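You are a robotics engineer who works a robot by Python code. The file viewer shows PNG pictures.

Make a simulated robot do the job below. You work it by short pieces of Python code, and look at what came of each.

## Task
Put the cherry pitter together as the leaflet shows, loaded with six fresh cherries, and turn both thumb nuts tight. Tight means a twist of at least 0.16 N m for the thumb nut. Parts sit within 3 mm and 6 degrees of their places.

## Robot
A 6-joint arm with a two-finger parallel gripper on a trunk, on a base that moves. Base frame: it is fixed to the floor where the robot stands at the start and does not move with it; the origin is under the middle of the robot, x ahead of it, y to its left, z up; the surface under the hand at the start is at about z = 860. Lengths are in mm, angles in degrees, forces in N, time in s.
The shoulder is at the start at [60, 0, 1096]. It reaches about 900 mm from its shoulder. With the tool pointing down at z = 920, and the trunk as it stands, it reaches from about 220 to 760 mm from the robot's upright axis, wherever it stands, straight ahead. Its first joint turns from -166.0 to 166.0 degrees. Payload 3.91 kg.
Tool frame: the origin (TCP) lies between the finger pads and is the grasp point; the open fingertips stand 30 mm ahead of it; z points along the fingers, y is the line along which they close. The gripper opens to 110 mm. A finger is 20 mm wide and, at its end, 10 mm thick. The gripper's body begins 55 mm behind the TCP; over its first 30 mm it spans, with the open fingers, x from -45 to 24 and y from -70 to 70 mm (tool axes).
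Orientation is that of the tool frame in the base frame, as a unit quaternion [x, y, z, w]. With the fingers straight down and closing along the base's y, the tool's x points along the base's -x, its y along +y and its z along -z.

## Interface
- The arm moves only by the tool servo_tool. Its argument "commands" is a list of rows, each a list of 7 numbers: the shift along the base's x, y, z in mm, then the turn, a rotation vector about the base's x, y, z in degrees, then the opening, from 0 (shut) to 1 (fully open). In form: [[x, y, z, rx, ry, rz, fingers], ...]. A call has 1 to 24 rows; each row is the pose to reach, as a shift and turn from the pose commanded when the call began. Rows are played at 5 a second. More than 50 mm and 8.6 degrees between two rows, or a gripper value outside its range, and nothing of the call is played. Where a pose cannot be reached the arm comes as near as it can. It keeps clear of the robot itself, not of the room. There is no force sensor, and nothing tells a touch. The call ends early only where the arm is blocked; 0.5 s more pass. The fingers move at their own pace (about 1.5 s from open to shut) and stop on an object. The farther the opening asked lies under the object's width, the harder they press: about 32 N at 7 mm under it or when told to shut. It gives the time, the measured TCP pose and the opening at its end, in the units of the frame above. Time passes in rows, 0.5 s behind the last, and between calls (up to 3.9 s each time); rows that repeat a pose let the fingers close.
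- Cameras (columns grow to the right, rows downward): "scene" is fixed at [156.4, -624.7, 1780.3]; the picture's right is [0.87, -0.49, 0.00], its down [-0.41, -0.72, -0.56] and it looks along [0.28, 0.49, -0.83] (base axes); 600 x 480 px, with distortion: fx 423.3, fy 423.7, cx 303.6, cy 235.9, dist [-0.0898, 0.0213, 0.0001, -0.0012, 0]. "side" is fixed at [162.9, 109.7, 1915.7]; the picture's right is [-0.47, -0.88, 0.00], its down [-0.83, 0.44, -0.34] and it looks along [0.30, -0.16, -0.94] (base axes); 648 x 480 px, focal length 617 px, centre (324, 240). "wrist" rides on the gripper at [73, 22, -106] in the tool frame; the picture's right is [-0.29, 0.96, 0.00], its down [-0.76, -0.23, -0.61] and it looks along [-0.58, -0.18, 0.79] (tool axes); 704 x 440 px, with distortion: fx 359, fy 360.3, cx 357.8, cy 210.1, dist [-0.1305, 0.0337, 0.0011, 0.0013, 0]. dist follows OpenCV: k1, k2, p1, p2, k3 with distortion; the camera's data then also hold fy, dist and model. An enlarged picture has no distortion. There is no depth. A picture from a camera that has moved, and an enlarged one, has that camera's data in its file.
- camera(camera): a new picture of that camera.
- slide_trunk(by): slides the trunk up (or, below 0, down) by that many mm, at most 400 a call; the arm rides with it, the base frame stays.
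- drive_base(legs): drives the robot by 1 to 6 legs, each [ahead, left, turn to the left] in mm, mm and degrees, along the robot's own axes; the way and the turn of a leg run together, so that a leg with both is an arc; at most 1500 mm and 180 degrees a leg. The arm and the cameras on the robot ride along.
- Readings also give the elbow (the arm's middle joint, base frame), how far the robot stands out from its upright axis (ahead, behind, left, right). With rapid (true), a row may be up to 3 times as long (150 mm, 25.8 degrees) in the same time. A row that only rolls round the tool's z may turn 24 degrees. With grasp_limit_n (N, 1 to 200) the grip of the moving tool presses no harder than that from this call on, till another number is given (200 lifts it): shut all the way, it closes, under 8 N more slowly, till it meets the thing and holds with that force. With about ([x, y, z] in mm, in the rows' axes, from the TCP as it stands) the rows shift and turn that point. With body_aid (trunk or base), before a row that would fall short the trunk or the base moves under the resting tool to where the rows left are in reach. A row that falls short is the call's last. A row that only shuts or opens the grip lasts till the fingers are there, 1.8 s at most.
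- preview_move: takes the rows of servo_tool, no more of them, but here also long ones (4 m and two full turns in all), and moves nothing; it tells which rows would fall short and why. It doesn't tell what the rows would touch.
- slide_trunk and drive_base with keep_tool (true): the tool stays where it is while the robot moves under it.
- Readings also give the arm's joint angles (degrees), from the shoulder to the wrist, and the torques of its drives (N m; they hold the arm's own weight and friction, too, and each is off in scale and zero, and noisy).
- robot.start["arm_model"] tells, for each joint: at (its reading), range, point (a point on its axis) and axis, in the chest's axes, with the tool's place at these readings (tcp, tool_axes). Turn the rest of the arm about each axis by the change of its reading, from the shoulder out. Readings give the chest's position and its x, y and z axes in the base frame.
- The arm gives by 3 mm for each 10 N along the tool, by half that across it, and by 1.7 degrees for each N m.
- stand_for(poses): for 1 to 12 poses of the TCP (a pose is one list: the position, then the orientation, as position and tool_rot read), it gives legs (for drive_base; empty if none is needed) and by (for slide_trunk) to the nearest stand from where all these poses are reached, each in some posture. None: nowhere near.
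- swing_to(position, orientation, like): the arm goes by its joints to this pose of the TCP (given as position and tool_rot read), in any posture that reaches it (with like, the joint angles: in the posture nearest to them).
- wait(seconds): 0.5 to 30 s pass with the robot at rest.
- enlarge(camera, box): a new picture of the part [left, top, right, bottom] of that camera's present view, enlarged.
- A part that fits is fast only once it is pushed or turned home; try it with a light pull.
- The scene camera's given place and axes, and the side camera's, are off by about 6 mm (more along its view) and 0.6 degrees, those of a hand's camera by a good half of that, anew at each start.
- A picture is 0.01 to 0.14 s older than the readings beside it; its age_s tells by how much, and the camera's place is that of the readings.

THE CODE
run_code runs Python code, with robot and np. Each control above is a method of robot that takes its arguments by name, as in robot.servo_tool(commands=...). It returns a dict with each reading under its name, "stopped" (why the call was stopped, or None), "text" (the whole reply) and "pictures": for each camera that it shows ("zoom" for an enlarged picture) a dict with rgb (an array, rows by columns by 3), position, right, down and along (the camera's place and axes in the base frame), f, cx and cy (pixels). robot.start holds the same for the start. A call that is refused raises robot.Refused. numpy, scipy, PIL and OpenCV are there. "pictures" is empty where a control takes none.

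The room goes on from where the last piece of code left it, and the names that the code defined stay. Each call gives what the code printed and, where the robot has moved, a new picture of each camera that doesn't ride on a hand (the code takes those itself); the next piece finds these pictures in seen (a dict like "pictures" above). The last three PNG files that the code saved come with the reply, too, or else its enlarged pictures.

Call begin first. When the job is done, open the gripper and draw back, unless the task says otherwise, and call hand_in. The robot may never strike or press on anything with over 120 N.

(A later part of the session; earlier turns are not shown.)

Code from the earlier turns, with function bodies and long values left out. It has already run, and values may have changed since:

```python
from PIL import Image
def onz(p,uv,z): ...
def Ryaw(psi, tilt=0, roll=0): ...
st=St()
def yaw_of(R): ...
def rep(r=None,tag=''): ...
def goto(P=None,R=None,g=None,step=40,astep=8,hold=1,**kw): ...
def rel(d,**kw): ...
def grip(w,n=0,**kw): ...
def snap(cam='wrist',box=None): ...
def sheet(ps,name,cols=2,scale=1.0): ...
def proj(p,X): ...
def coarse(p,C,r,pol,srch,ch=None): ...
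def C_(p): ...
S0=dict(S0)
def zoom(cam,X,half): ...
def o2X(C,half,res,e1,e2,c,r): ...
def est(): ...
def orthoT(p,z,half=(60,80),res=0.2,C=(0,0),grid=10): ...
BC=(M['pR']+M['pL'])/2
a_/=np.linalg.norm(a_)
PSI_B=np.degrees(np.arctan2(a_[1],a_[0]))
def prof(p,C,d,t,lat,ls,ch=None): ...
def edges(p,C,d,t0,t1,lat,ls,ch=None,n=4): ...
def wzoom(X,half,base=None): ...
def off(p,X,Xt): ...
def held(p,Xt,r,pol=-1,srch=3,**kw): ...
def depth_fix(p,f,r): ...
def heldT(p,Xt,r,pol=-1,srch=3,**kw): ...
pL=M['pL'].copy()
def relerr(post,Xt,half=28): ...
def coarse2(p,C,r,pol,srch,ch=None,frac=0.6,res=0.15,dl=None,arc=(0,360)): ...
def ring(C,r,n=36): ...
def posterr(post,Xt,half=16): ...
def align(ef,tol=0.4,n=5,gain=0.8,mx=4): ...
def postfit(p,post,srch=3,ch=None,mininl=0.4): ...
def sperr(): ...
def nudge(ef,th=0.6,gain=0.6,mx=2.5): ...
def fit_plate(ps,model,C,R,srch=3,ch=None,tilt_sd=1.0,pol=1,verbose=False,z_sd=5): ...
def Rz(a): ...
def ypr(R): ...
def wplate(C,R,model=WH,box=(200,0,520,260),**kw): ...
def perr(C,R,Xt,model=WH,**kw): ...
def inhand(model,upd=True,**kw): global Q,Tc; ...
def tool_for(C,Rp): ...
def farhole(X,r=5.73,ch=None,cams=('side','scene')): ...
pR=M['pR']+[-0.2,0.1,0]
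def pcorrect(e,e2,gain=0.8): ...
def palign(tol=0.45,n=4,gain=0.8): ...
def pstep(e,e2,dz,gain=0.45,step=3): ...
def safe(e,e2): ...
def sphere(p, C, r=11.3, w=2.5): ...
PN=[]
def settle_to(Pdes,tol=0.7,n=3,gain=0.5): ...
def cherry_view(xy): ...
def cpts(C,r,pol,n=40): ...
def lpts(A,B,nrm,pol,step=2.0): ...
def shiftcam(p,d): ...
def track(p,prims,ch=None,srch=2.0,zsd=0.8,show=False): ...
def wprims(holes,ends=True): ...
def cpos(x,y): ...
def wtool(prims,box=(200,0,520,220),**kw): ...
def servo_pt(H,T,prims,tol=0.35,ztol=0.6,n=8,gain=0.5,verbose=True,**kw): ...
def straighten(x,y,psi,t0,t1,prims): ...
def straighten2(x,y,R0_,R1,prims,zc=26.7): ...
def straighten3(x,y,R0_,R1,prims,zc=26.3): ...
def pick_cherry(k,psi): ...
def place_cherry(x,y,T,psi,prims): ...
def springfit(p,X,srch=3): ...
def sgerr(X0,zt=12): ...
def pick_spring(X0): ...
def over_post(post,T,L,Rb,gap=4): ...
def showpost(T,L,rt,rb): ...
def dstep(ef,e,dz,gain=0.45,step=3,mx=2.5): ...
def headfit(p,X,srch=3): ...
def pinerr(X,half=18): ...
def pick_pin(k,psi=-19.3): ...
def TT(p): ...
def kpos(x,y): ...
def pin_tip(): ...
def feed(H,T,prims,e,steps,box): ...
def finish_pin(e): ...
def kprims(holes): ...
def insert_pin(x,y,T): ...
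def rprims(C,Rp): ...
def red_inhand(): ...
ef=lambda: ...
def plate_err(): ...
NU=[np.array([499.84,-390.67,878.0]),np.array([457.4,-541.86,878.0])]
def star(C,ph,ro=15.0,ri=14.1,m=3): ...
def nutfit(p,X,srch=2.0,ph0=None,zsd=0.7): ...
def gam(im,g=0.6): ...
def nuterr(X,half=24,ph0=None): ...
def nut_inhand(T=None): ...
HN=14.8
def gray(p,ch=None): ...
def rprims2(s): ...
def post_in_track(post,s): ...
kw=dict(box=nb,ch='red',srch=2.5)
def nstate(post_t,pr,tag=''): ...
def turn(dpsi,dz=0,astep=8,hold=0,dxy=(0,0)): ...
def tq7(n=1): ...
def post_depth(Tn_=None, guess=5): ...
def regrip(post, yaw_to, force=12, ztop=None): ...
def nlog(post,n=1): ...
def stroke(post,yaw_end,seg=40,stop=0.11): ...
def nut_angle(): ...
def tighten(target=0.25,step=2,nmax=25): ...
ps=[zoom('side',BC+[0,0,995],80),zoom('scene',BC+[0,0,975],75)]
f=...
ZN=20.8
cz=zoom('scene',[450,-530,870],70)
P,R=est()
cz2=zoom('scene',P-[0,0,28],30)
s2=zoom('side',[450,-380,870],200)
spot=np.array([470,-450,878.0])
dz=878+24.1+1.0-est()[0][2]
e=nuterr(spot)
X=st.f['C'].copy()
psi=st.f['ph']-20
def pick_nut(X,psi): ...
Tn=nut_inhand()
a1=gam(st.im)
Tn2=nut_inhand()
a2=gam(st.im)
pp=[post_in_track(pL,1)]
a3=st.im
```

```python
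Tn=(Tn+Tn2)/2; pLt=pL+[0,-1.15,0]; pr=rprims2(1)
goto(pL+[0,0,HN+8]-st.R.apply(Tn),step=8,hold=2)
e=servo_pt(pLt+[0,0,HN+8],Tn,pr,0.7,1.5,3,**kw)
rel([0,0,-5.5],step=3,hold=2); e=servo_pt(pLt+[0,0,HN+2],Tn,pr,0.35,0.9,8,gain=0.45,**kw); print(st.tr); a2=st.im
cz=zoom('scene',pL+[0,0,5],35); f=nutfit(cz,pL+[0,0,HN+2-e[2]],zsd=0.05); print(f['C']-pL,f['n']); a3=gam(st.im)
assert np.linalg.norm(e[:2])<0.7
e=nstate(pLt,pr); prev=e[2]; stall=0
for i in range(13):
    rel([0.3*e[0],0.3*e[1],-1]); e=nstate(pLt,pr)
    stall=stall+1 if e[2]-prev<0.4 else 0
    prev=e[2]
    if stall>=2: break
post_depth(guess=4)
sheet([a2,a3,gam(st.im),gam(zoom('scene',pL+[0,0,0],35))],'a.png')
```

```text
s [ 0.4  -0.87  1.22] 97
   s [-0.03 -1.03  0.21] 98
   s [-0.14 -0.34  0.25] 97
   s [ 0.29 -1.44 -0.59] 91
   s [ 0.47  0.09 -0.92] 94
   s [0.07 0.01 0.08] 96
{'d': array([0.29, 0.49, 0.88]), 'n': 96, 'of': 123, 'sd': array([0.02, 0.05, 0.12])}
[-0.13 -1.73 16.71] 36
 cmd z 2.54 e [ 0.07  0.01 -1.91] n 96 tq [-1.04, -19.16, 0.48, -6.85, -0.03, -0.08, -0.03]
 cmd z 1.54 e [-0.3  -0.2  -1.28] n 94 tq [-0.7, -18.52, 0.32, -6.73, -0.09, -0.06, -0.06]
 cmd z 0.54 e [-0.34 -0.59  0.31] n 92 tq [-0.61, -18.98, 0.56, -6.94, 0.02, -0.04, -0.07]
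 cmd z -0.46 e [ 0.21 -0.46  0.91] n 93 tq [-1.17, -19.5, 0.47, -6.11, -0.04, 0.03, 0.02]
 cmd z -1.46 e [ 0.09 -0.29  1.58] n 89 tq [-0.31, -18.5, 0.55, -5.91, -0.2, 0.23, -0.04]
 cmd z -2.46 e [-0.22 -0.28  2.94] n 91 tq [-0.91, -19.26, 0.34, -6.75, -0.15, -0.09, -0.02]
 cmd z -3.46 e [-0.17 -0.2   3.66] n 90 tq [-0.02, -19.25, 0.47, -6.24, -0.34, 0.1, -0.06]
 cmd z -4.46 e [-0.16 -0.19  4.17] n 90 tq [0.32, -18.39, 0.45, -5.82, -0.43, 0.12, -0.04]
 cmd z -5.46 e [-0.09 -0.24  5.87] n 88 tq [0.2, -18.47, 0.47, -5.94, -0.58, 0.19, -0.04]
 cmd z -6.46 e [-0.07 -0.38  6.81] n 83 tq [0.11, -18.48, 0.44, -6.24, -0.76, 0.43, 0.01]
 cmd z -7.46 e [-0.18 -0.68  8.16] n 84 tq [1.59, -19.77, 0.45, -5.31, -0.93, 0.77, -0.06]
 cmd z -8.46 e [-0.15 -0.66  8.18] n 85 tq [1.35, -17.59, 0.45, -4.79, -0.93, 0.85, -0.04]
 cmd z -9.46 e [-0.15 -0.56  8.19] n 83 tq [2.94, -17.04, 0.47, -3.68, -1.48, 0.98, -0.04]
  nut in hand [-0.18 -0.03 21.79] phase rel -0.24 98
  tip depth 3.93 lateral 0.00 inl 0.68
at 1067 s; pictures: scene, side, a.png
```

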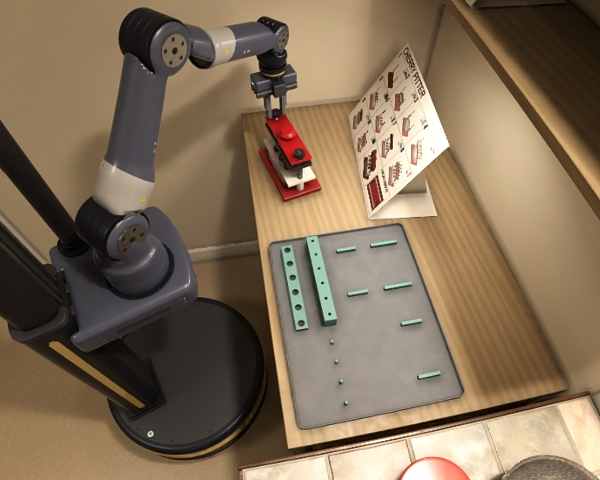

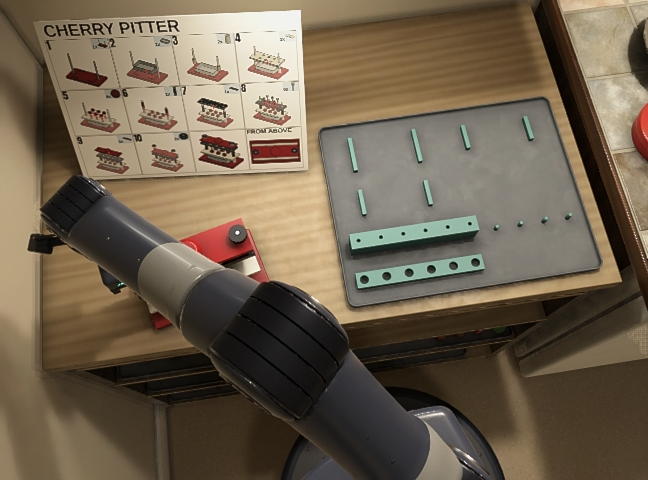

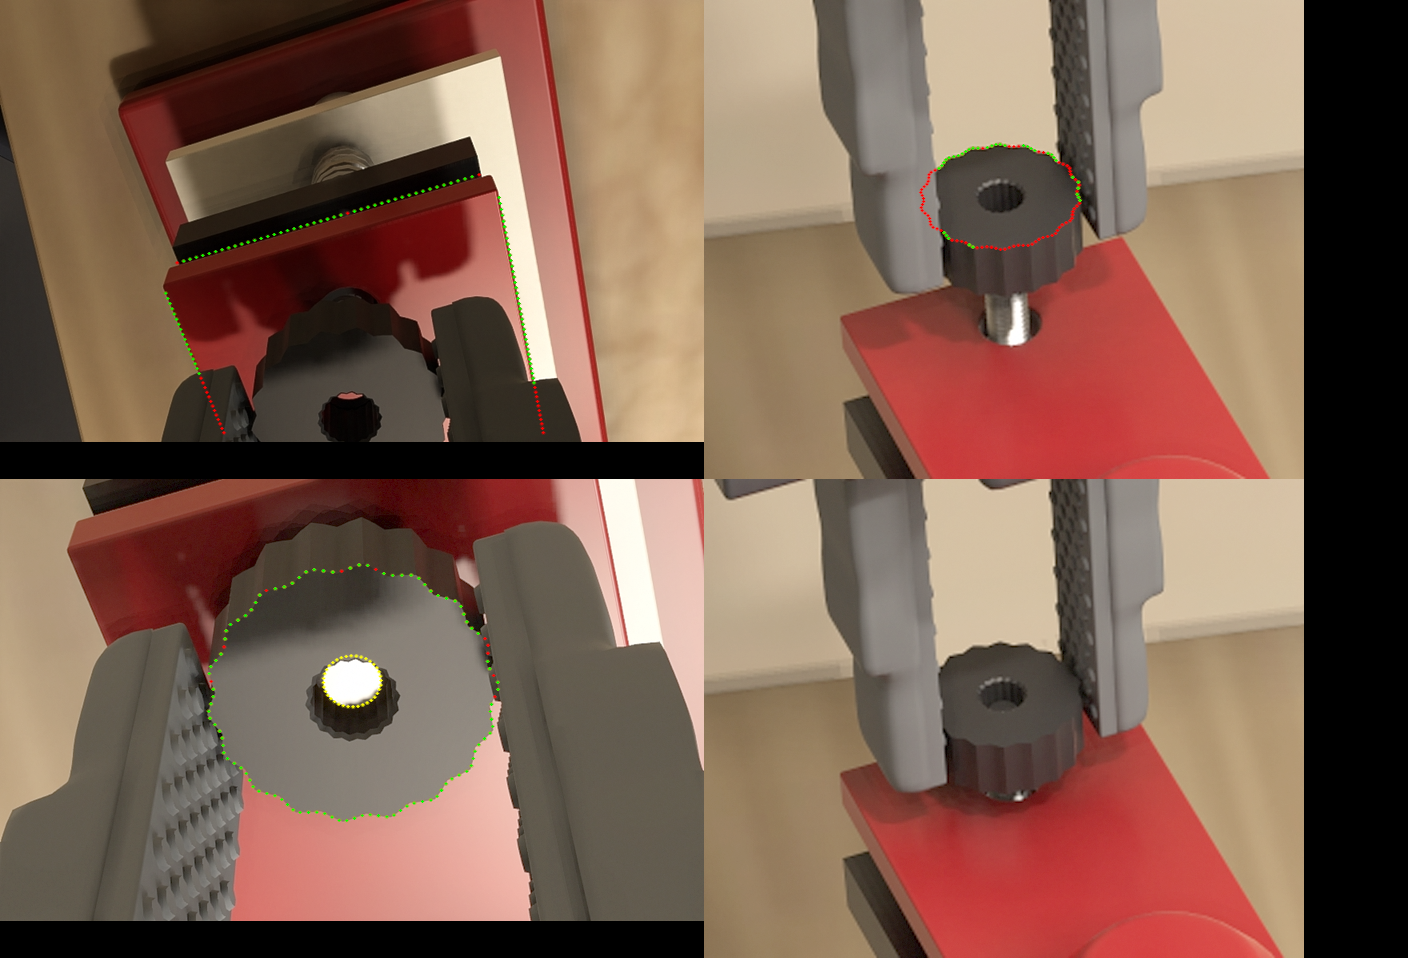

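```python
st.yaw=yaw_of(st.R); rel([0.4,1.1,0.3]); print(st.last['joint torques'],st.last['joint angles'])
turn(-44,-0.15); nlog(pL,2); post_depth(guess=3.8)
ZN=21.5; st.ntop=1018.3
rel([0,0,1.0])
def regrip(post,yaw_to,force=12):
    grip(38,n=1)
    turn(yaw_to-st.yaw,astep=20,hold=1)
    X=np.r_[post[:2],st.ntop]
    e=nuterr(X); ph=st.f['ph']; dy=(ph-st.yaw+10)%20-10; print('  regrip e',e,'phase',round(dy,1),st.f['n'],'top',st.f['C'][2].round(2))
    if abs(dy)>1.5: turn(dy)
    for i in range(8):
        e=nuterr(X)
        if st.f['n']<45: print('weak nut fit'); break
        if np.linalg.norm(e[:2])<0.35 and abs(e[2])<0.8: break
        c=0.45*e
        if st.P[2]+c[2]<X[2]+ZN-2: c[2]=0
        if i<7: rel(c)
    print('  final e',e,i)
    grip(0,grasp_limit_n=force); st.last=robot.wait(seconds=0.5)
regrip(pL,180); post_depth(guess=3.8); rel([0,0,-0.8])
ok=stroke(pL,-138,seg=40); d=post_depth(guess=2.7)
sheet([gam(st.im),gam(zoom('scene',pL+[0,0,-5],35))],'a.png')
```

```text
[1.61, -17.52, 0.39, -6.04, -1.15, 0.18, -0.03] [-25.3, 43.2, 0.0, 65.2, 0.1, 71.5, 120.8]
yaw -140 lag 0.35 z 26.54 t7 [0.02 0.  ] tq [0.97, -16.99, 0.52, -5.23, -0.85, -0.11] w 29.6
  nut in hand [-0.05 -0.11 21.61] phase rel 0.18 87
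  tip depth 3.03 lateral 0.38 inl 0.22
  regrip e [-0.69 -0.21 -0.2 ] phase 0.7 97 top 1019.38
  final e [-0.12  0.02 -0.3 ] 2
  nut in hand [-0.62 -0.06 21.52] phase rel 0.98 84
  tip depth 3.88 lateral 0.02 inl 0.46
yaw 140 lag -0.03 z 26.50 t7 [-0.1  -0.09] tq [-0.75, -17.74, 0.43, -5.92, -0.1, -0.1] w 28.9
yaw 100 lag 0.02 z 26.21 t7 [-0.1  -0.06] tq [-0.61, -17.71, 0.33, -6.01, -0.09, 0.0] w 28.9
yaw 60 lag 0.01 z 26.53 t7 [-0.09 -0.01] tq [-0.98, -19.15, 0.51, -7.58, -0.15, -0.28] w 28.5
yaw 20 lag -0.18 z 25.46 t7 [-0.03  0.01] tq [-1.15, -19.22, 0.46, -7.7, -0.19, -0.27] w 28.4
yaw -20 lag -0.18 z 25.07 t7 [0.02 0.02] tq [-0.01, -17.75, 0.48, -5.37, -0.62, 0.4] w 28.4
yaw -60 lag 0.09 z 25.44 t7 [ 0.   -0.03] tq [-2.18, -19.26, 0.48, -6.21, 0.49, 0.22] w 28.4
yaw -100 lag 0.15 z 25.20 t7 [0.01 0.04] tq [-1.21, -18.75, 0.55, -5.42, 0.07, 0.66] w 28.4
yaw -138 lag -0.18 z 25.43 t7 [0.04 0.02] tq [0.35, -18.8, 0.46, -6.32, -0.27, 0.4] w 28.4
  nut in hand [-0.48 -0.03 21.38] phase rel 3.7 81
  tip depth 2.72 lateral 0.01 inl 1.00
at 1097 s; pictures: scene, side, a.png
```

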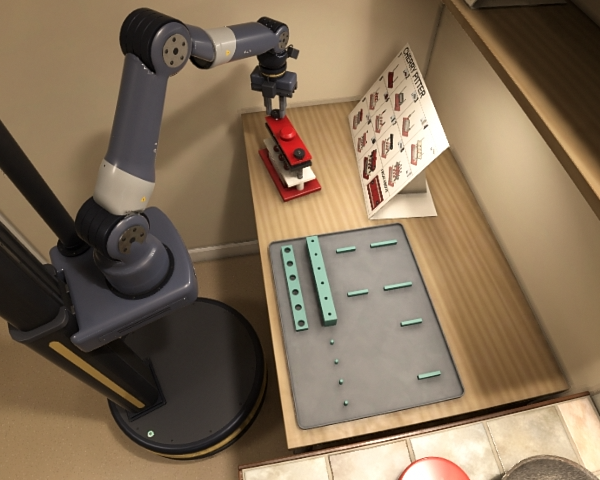

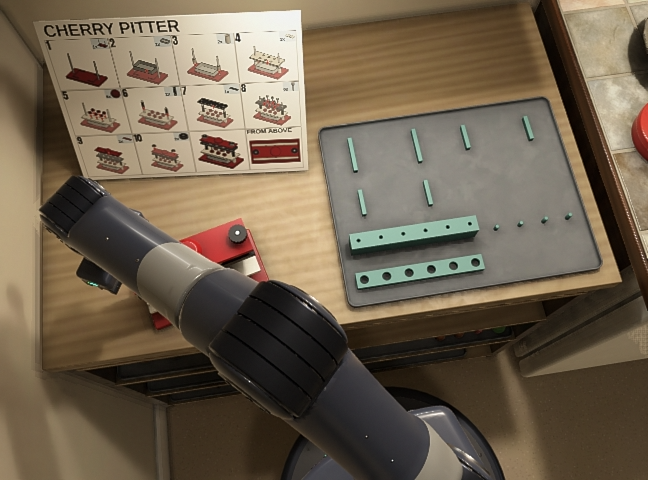

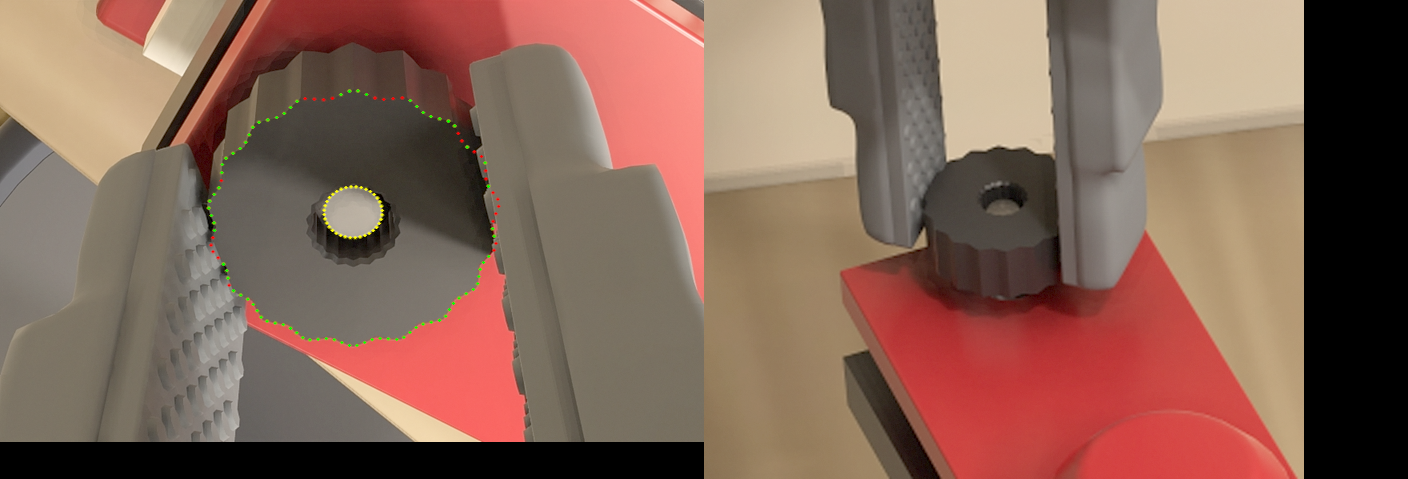

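```python
dep=2.72
for s in range(3):
    st.ntop=pL[2]+dep+0.7
    regrip(pL,180); ok=stroke(pL,-138,seg=64 if s<2 else 40,stop=0.12); d=post_depth(guess=dep-1.1); dep=d if d is not None and abs(d-(dep-1.1))<0.5 else dep-1.1
    if not ok: break
print(dep)
sheet([gam(st.im),gam(zoom('scene',pL+[0,0,-5],35))],'a.png')
```

```text
regrip e [ 0.06 -0.25 -0.07] phase 5.8 94 top 1018.15
  final e [ 0.34 -0.    0.51] 1
yaw 122 lag -0.02 z 24.18 t7 [-0.02  0.  ] tq [0.3, -18.29, 0.44, -5.2, -0.46, 0.17] w 29.0
yaw 58 lag -0.10 z 23.99 t7 [-0.05 -0.03] tq [-2.21, -19.55, 0.48, -6.93, 0.36, 0.11] w 29.0
yaw -6 lag -0.25 z 24.47 t7 [ 0.02 -0.09] tq [-1.8, -19.34, 0.53, -5.93, 0.1, 0.42] w 29.0
yaw -70 lag 0.03 z 24.40 t7 [ 0.01 -0.05] tq [-2.22, -17.73, 0.53, -6.02, 0.47, 0.2] w 28.9
yaw -134 lag 0.02 z 23.85 t7 [ 0.   -0.06] tq [-0.11, -19.07, 0.34, -6.41, -0.17, 0.26] w 28.9
yaw -138 lag 0.17 z 24.07 t7 [-0.01  0.  ] tq [-2.49, -19.6, 0.49, -6.41, 0.4, 0.0] w 28.9
  nut in hand [-0.21 -0.02 21.09] phase rel -1.85 87
  tip depth 1.60 lateral 0.03 inl 1.00
  regrip e [0.16 0.16 0.35] phase 0.1 91 top 1016.71
  final e [0.15 0.16 0.34] 0
yaw 116 lag 0.03 z 23.52 t7 [-0.04  0.02] tq [0.28, -19.56, 0.46, -5.98, -0.44, 0.21] w 29.7
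yaw 52 lag -0.00 z 23.54 t7 [-0.03 -0.01] tq [-0.99, -19.17, 0.53, -5.44, -0.06, 0.65] w 29.7
yaw -12 lag -0.19 z 22.78 t7 [-0.01 -0.05] tq [-2.16, -19.19, 0.43, -6.25, 0.46, 0.18] w 29.7
yaw -76 lag -0.20 z 22.40 t7 [ 0.03 -0.05] tq [-2.5, -19.0, 0.49, -6.69, 0.55, 0.15] w 29.7
yaw -138 lag 0.09 z 22.05 t7 [-0.04  0.  ] tq [-1.02, -19.72, 0.42, -7.52, -0.15, -0.47] w 29.7
  nut in hand [-0.18 -0.04 21.17] phase rel 0.98 87
  tip depth 0.47 lateral 0.01 inl 1.00
  regrip e [-0.44 -0.55  0.33] phase 3.2 94 top 1015.73
  final e [-0.24  0.25  0.19] 1
yaw 143 lag -0.10 z 22.95 t7 [-0.1  -0.04] tq [-2.15, -19.5, 0.45, -6.68, 0.34, 0.04] w 28.8
yaw 103 lag 0.01 z 23.12 t7 [-0.09 -0.03] tq [-0.87, -19.93, 0.52, -6.93, -0.05, -0.38] w 28.8
yaw 63 lag -0.03 z 22.77 t7 [0.02 0.03] tq [-1.1, -19.26, 0.49, -5.37, -0.13, 0.63] w 28.7
yaw 23 lag -0.23 z 22.72 t7 [0. 0.] tq [-0.75, -19.17, 0.48, -5.23, 0.02, 0.58] w 28.6
yaw -17 lag 0.00 z 22.78 t7 [-0.01 -0.09] tq [-0.57, -20.1, 0.37, -7.02, 0.03, -0.52] w 28.5
yaw -57 lag -0.16 z 22.72 t7 [-0.01 -0.02] tq [-1.48, -19.32, 0.45, -5.55, 0.19, 0.56] w 28.5
yaw -97 lag -0.17 z 22.43 t7 [ 0.   -0.07] tq [0.41, -18.76, 0.49, -6.44, -0.4, 0.39] w 28.5
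yaw -137 lag -0.13 z 23.11 t7 [-0.01  0.03] tq [-2.42, -19.04, 0.4, -6.67, 0.39, 0.1] w 28.5
yaw -138 lag 0.12 z 22.22 t7 [-0.05  0.02] tq [-1.79, -20.06, 0.44, -6.24, 0.2, 0.56] w 28.5
  nut in hand [-0.39 -0.01 21.41] phase rel 3.53 80
  tip depth -0.61 lateral 0.01 inl 1.00
-0.60791217539645
at 1166 s; pictures: scene, side, a.png
```

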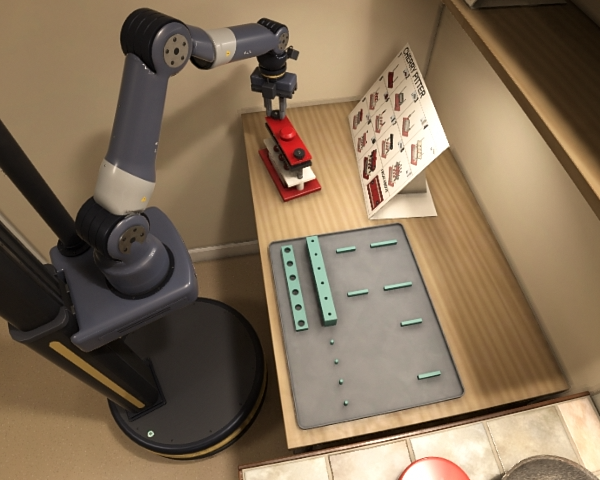

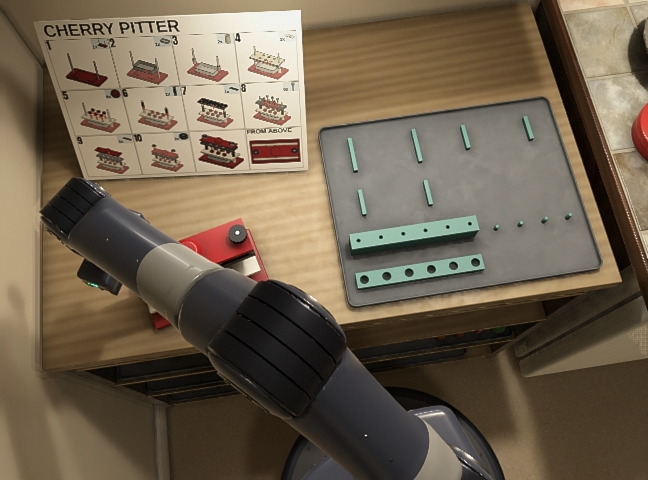

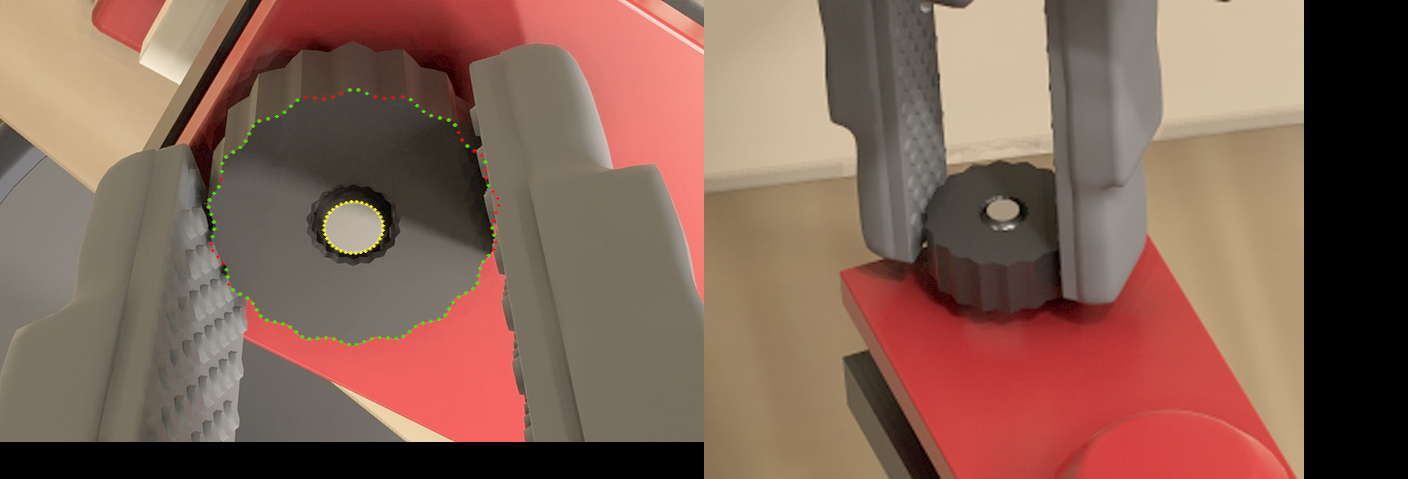

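```python
st.ntop=pL[2]-0.6+0.7
grip(38,n=1); z0=tq7(5); print('free',z0,z0.mean())
regrip(pL,180,force=28)
turn(-32,-0.1); nlog(pL,2); turn(-24,-0.1); nlog(pL,2)
for i in range(25):
    turn(-5); t=tq7(2); print('yaw %.0f'%st.yaw,t,st.last['width'])
    if t.mean()>0.07: break
tighten(0.24,2,14)
post_depth(guess=-1)
sheet([gam(st.im),gam(zoom('scene',BC+[0,0,940],110))],'a.png')
```

```text
free [-0.05 -0.03 -0.03 -0.03 -0.03] -0.034
  regrip e [ 0.03 -0.07 -0.11] phase 5.5 91 top 1013.99
  final e [-0.3  -0.01 -0.6 ] 1
yaw 154 lag -0.03 z 22.42 t7 [-0.03 -0.07] tq [-0.68, -20.05, 0.48, -7.16, -0.07, -0.52] w 28.3
yaw 130 lag -0.21 z 22.17 t7 [-0.01 -0.08] tq [-2.25, -19.5, 0.53, -6.24, 0.4, -0.27] w 28.3
yaw 125 [ 0.02 -0.05] 28.3
yaw 120 [-0.02 -0.04] 28.3
yaw 115 [ 0.02 -0.06] 28.3
yaw 110 [-0.02 -0.06] 28.3
yaw 105 [ 0.01 -0.06] 28.2
yaw 100 [ 0.01 -0.03] 28.2
yaw 95 [ 0.03 -0.05] 28.2
yaw 90 [0.08 0.06] 28.2
yaw 85 [0.13 0.08] 28.2
yaw 82.5 t7 [0.12 0.14 0.14] nut 0.98 rel -2.12 89 w 28.2 [-1.52, -19.0, 0.47, -5.4, 0.25, 0.68]
yaw 80.5 t7 [0.13 0.1  0.12] nut 18.68 rel -2.01 90 w 28.2 [0.14, -19.17, 0.46, -5.93, -0.4, 0.35]
yaw 78.5 t7 [0.18 0.14 0.15] nut 16.74 rel -1.98 89 w 28.2 [0.21, -19.13, 0.49, -6.25, -0.43, 0.31]
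yaw 76.5 t7 [0.2  0.18 0.18] nut 15.01 rel -2.00 93 w 28.2 [-0.69, -19.54, 0.38, -7.37, -0.08, -0.39]
yaw 74.5 t7 [0.23 0.12 0.15] nut 12.91 rel -1.94 92 w 28.2 [-0.95, -20.08, 0.42, -7.03, -0.13, -0.55]
yaw 72.5 t7 [0.27 0.2  0.23] nut 11.08 rel -1.78 93 w 28.2 [-0.9, -19.56, 0.51, -7.29, -0.04, -0.33]
yaw 70.5 t7 [0.29 0.27 0.24] nut 9.61 rel -1.60 95 w 28.2 [-1.09, -19.8, 0.4, -7.22, -0.06, -0.34]
  nut in hand [-0.05 -0.02 22.06] phase rel -1.6 96
  tip depth -1.01 lateral 0.00 inl 1.00
at 1199 s; pictures: scene, side, a.png
```

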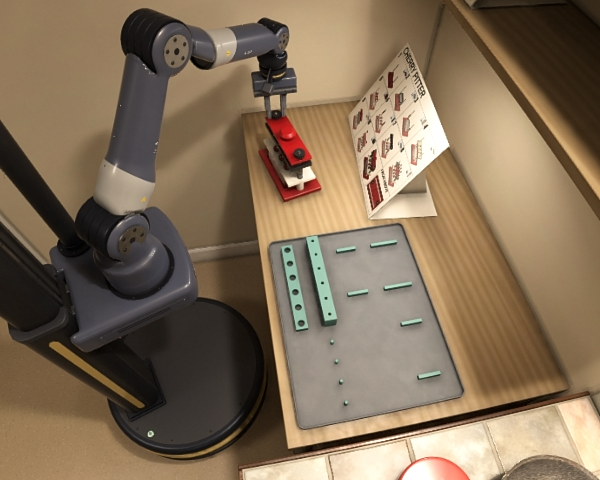

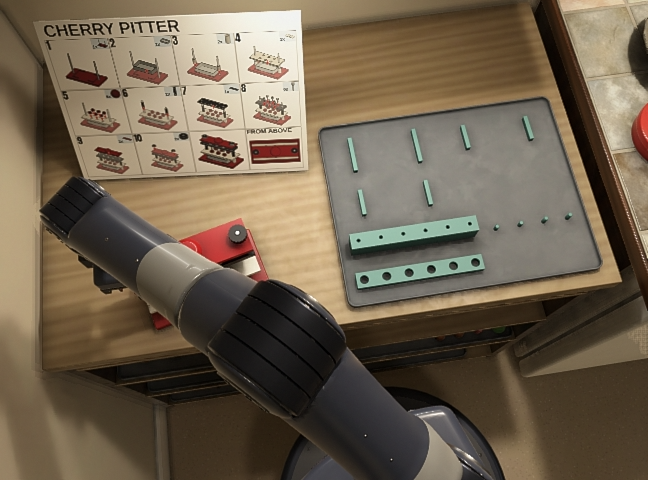

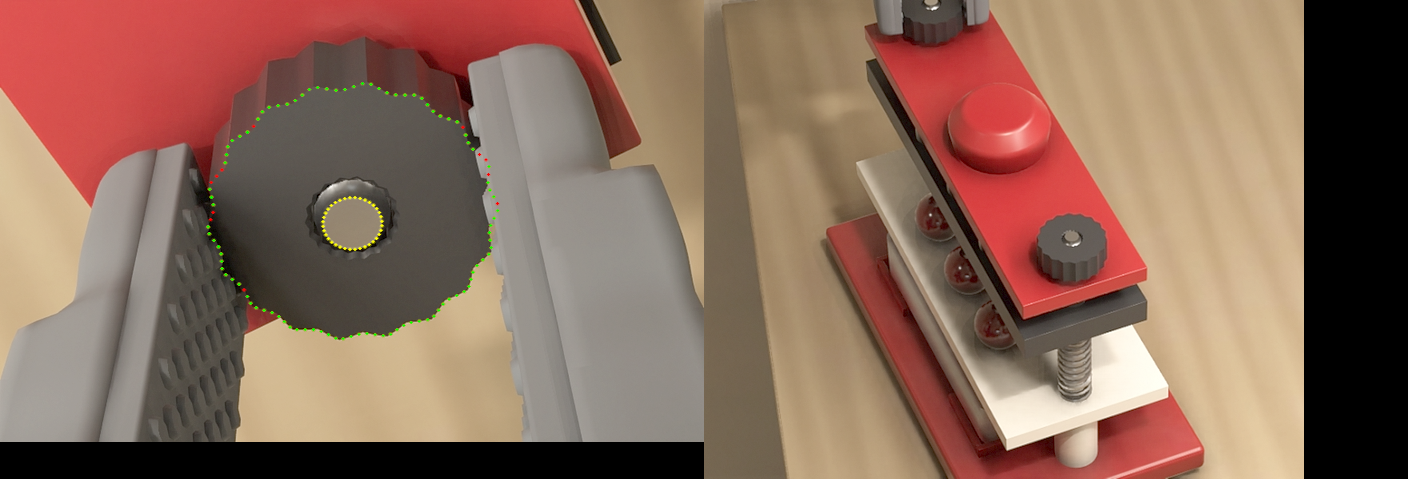

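```python
grip(40,n=1); fL=nutfit(wzoom(pL-[0,0,0.5],24),pL-[0,0,0.5]); print(fL); rel([0,0,20],step=7); rel([0,0,40])
st.yaw=66.7; goto(pR+[0,0,80],st.yaw); st.ntop=1013.8
goto(pR+[0,0,ZN+14],step=15,hold=2); e=nuterr(pR-[0,0,0.5]); print(e,st.f)
rel([0.7*e[0],0.7*e[1],-14],step=4,hold=2)
regrip(pR,66.7,force=28); print(tq7(3),nut_angle())
tighten(0.25,1.5,8)
grip(40,n=1); fR=nutfit(wzoom(pR-[0,0,0.5],24),pR-[0,0,0.5]); print(fR); Image.fromarray(gam(st.im)).save('a.png'); rel([0,0,20],step=7); rel([0,0,60])
```

```text
{'C': array([ 546.73,  230.14, 1014.48]), 'ph': np.float64(9.720389122654407), 'n': 94}
[  1.57  -0.35 -13.61] {'C': array([ 528.96,   67.13, 1014.8 ]), 'ph': np.float64(6.720003430964819), 'n': 98}
Traceback (most recent call last):
  File "code111", line 6, in <module>
    regrip(pR,66.7,force=28); print(tq7(3),nut_angle())
    ~~~~~~^^^^^^^^^^^^^^^^^^
  File "code108", line 8, in regrip
    turn(yaw_to-st.yaw,astep=20,hold=1)
    ~~~~^^^^^^^^^^^^^^^^^^^^^^^^^^^^^^^
  File "code98", line 5, in turn
    ps=[(P0+np.array([dxy[0],dxy[1],dz])*k/n,Ryaw(y0+dpsi*k/n),st.g) for k in range(1,n+1)]; ps+=[ps[-1]]*hold
                                                                                                  ~~^^^^
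IndexError: list index out of range
at 1207 s; pictures: scene, side, 2348_zoom.png, 2354_zoom.png
```

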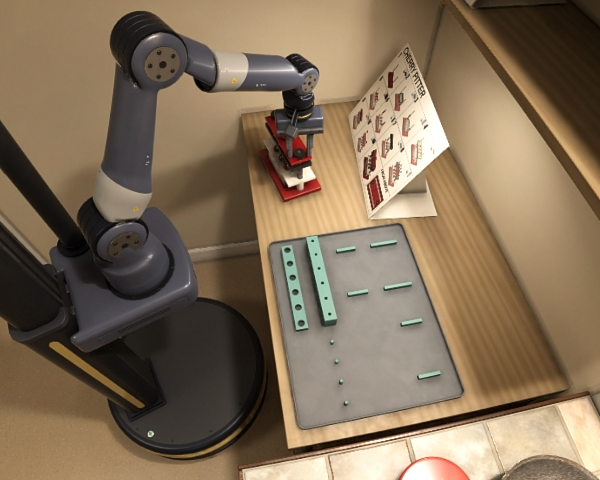

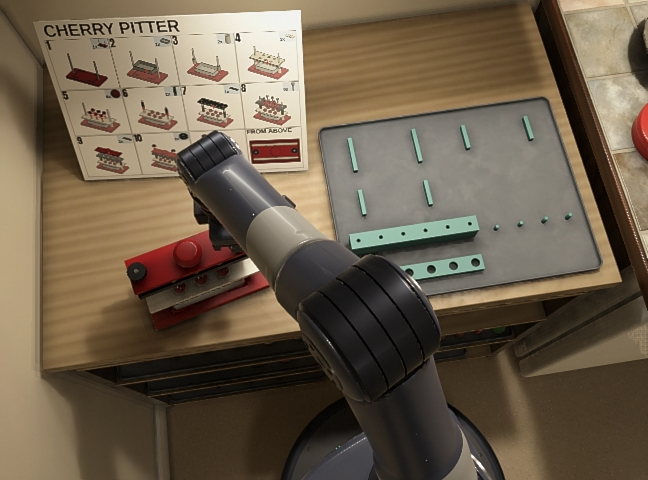

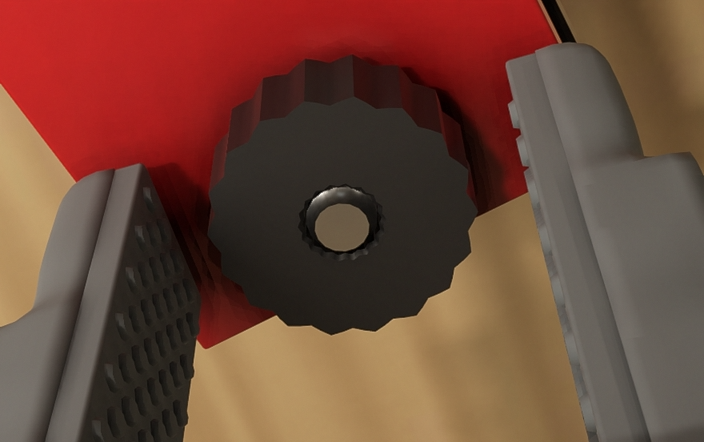

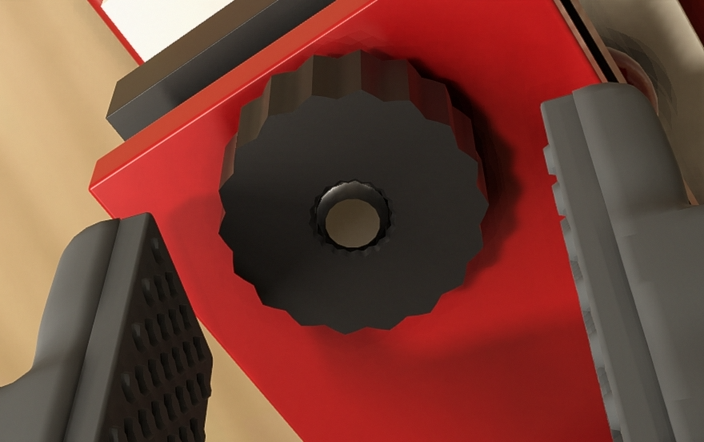

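```python
regrip(pR,66.8,force=28); print(tq7(3),nut_angle())
tighten(0.25,1.5,8)
grip(40,n=1); fR=nutfit(wzoom(pR-[0,0,0.5],24),pR-[0,0,0.5]); print(fR); Image.fromarray(gam(st.im)).save('a.png'); rel([0,0,20],step=7); rel([0,0,60])
```

```text
regrip e [-0.8  -0.48  0.25] phase -0.0 96 top 1012.99
  final e [ 0.22  0.08 -0.01] 3
[-0.05 -0.11 -0.14] (np.float64(6.8231812285191955), np.float64(0.25934953933968785), 84)
yaw 65.3 t7 [0.08 0.05 0.05] nut 6.74 rel 1.02 87 w 28.4 [-1.2, -16.72, 0.45, -5.74, 0.13, 0.36]
yaw 63.8 t7 [0.22 0.26 0.12] nut 6.67 rel 2.64 86 w 28.3 [-1.24, -17.91, 0.52, -6.47, 0.2, 0.33]
yaw 62.3 t7 [0.27 0.21 0.21] nut 6.70 rel 3.67 86 w 28.3 [-0.18, -20.17, 0.48, -8.82, -0.31, -0.56]
yaw 60.8 t7 [0.31 0.27 0.21] nut 5.74 rel 4.38 87 w 28.3 [0.66, -18.82, 0.45, -7.91, -0.44, -0.25]
{'C': array([ 530.11,   67.6 , 1014.68]), 'ph': np.float64(5.836794821675189), 'n': 99}
at 1221 s; pictures: scene, side, a.png
```

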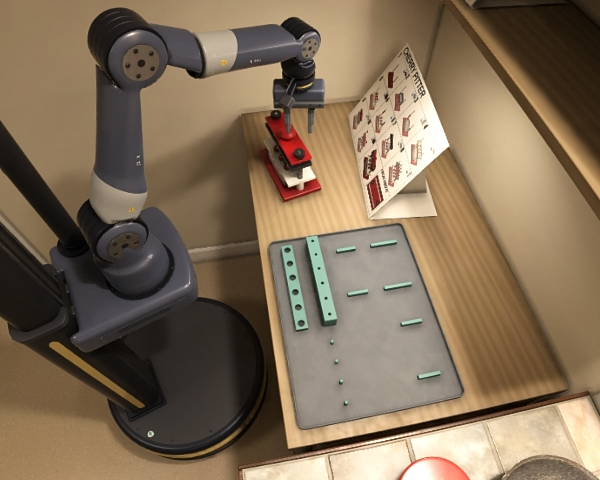

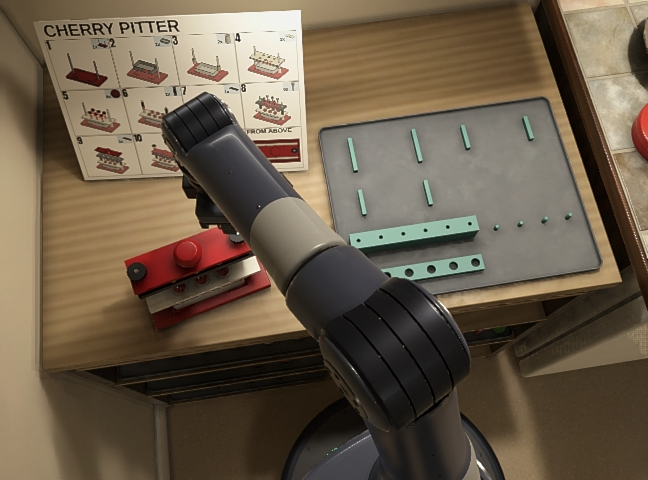

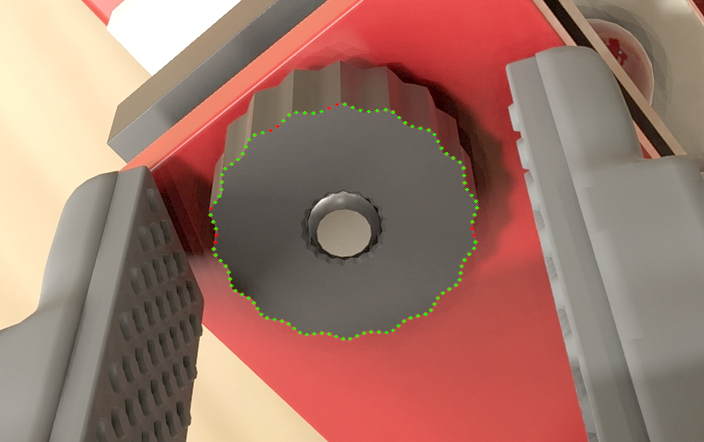

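```python
goto([430,-200,1130],Ryaw(0),g=1)
goto([330,-330,1130],Ryaw(-20))
snap()
sheet([zoom('side',np.array([BC[0],BC[1],960.]),110),zoom('scene',np.array([BC[0],BC[1],950.]),120)],'a.png')
```

```text
at 1225 s; pictures: scene, side, a.png
```

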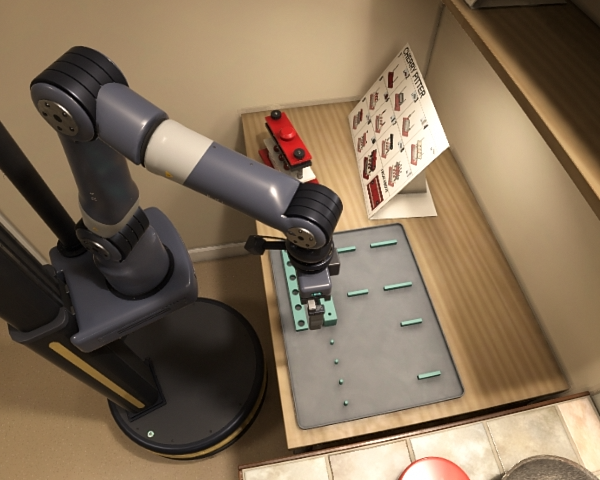

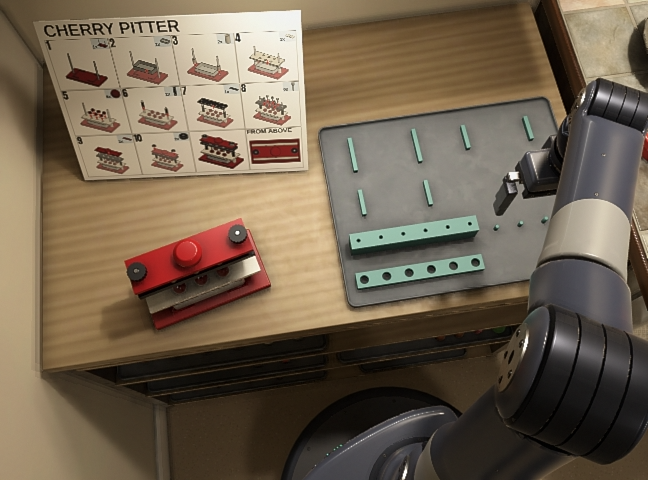

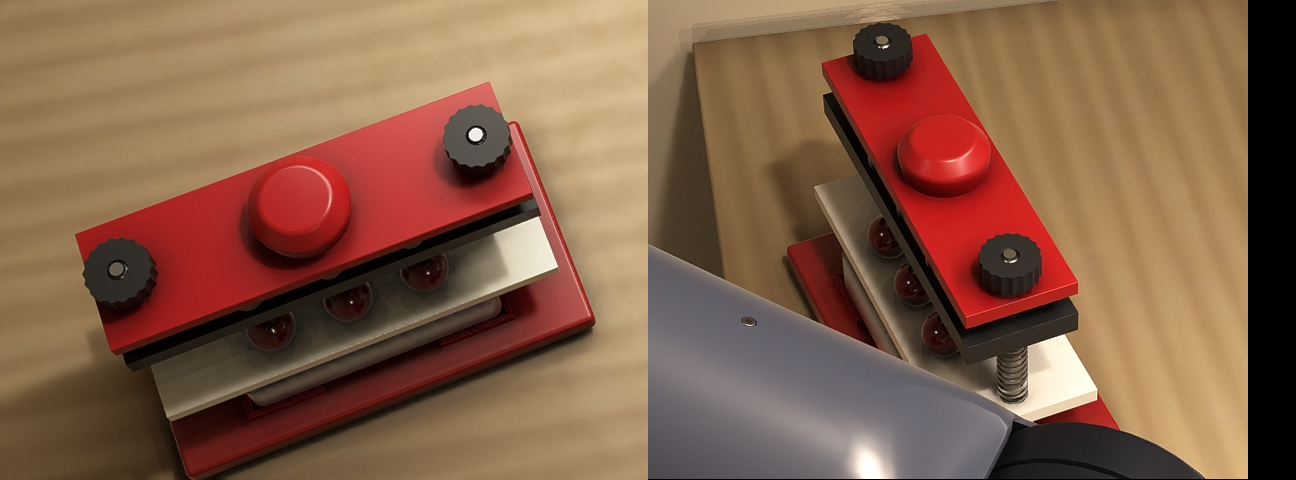

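```python
from PIL import Image
r1=robot.enlarge(camera='side',box=[185,115,315,180])
Image.fromarray(list(r1['pictures'].values())[0]['rgb']).save('b.png')
r2=robot.enlarge(camera='side',box=[30,5,315,185])
Image.fromarray(list(r2['pictures'].values())[0]['rgb']).save('c.png')
print(robot.wait(seconds=0.5)['text'])
```

```text
t: 1226.0
position: [329.5, -328.3, 1128.9]
tool_rot: [0.174, 0.985, 0.0, -0.001]
width: 110.2
joint angles: [50.5, 21.7, 0.0, 82.3, -0.1, 76.2, -30.4]
joint torques: [-1.03, -13.31, 0.47, -6.69, -0.06, -0.03, -0.05]
elbow: [128.4, -80.9, 1440.9]
trunk travel left (down, up): [-536.0, 54.0]
robot x, y, heading: [-0.7, 0.2, 0.1]
stands out: [386.0, 296.0, 296.0, 398.0]
chest position: [0.7, -1.5, 1095.2]
chest axes: [[1.0, 0.0, -0.0003], [0.0, 1.0, 0.0002], [0.0003, -0.0002, 1.0]]
at 1226 s; pictures: scene, side, b.png, c.png
```

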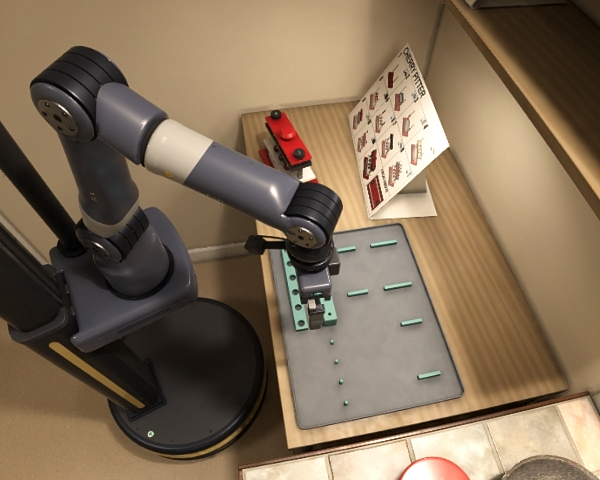

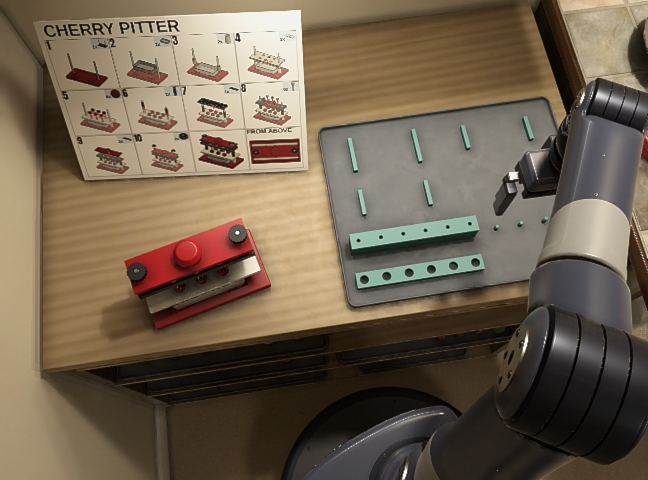

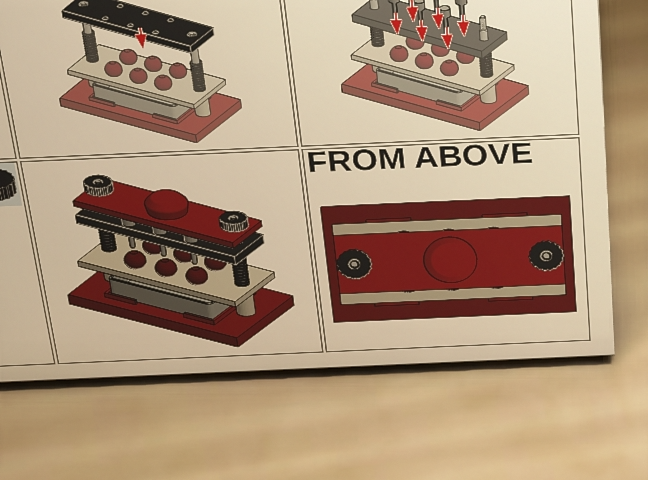

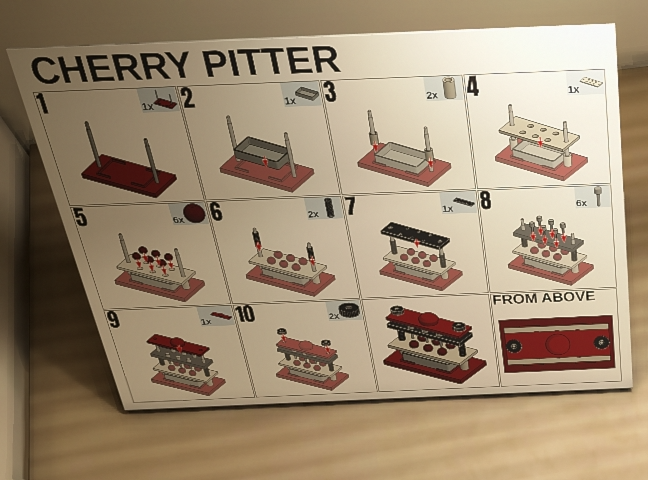

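Request:
hand_in()

```text
Handed in.
```

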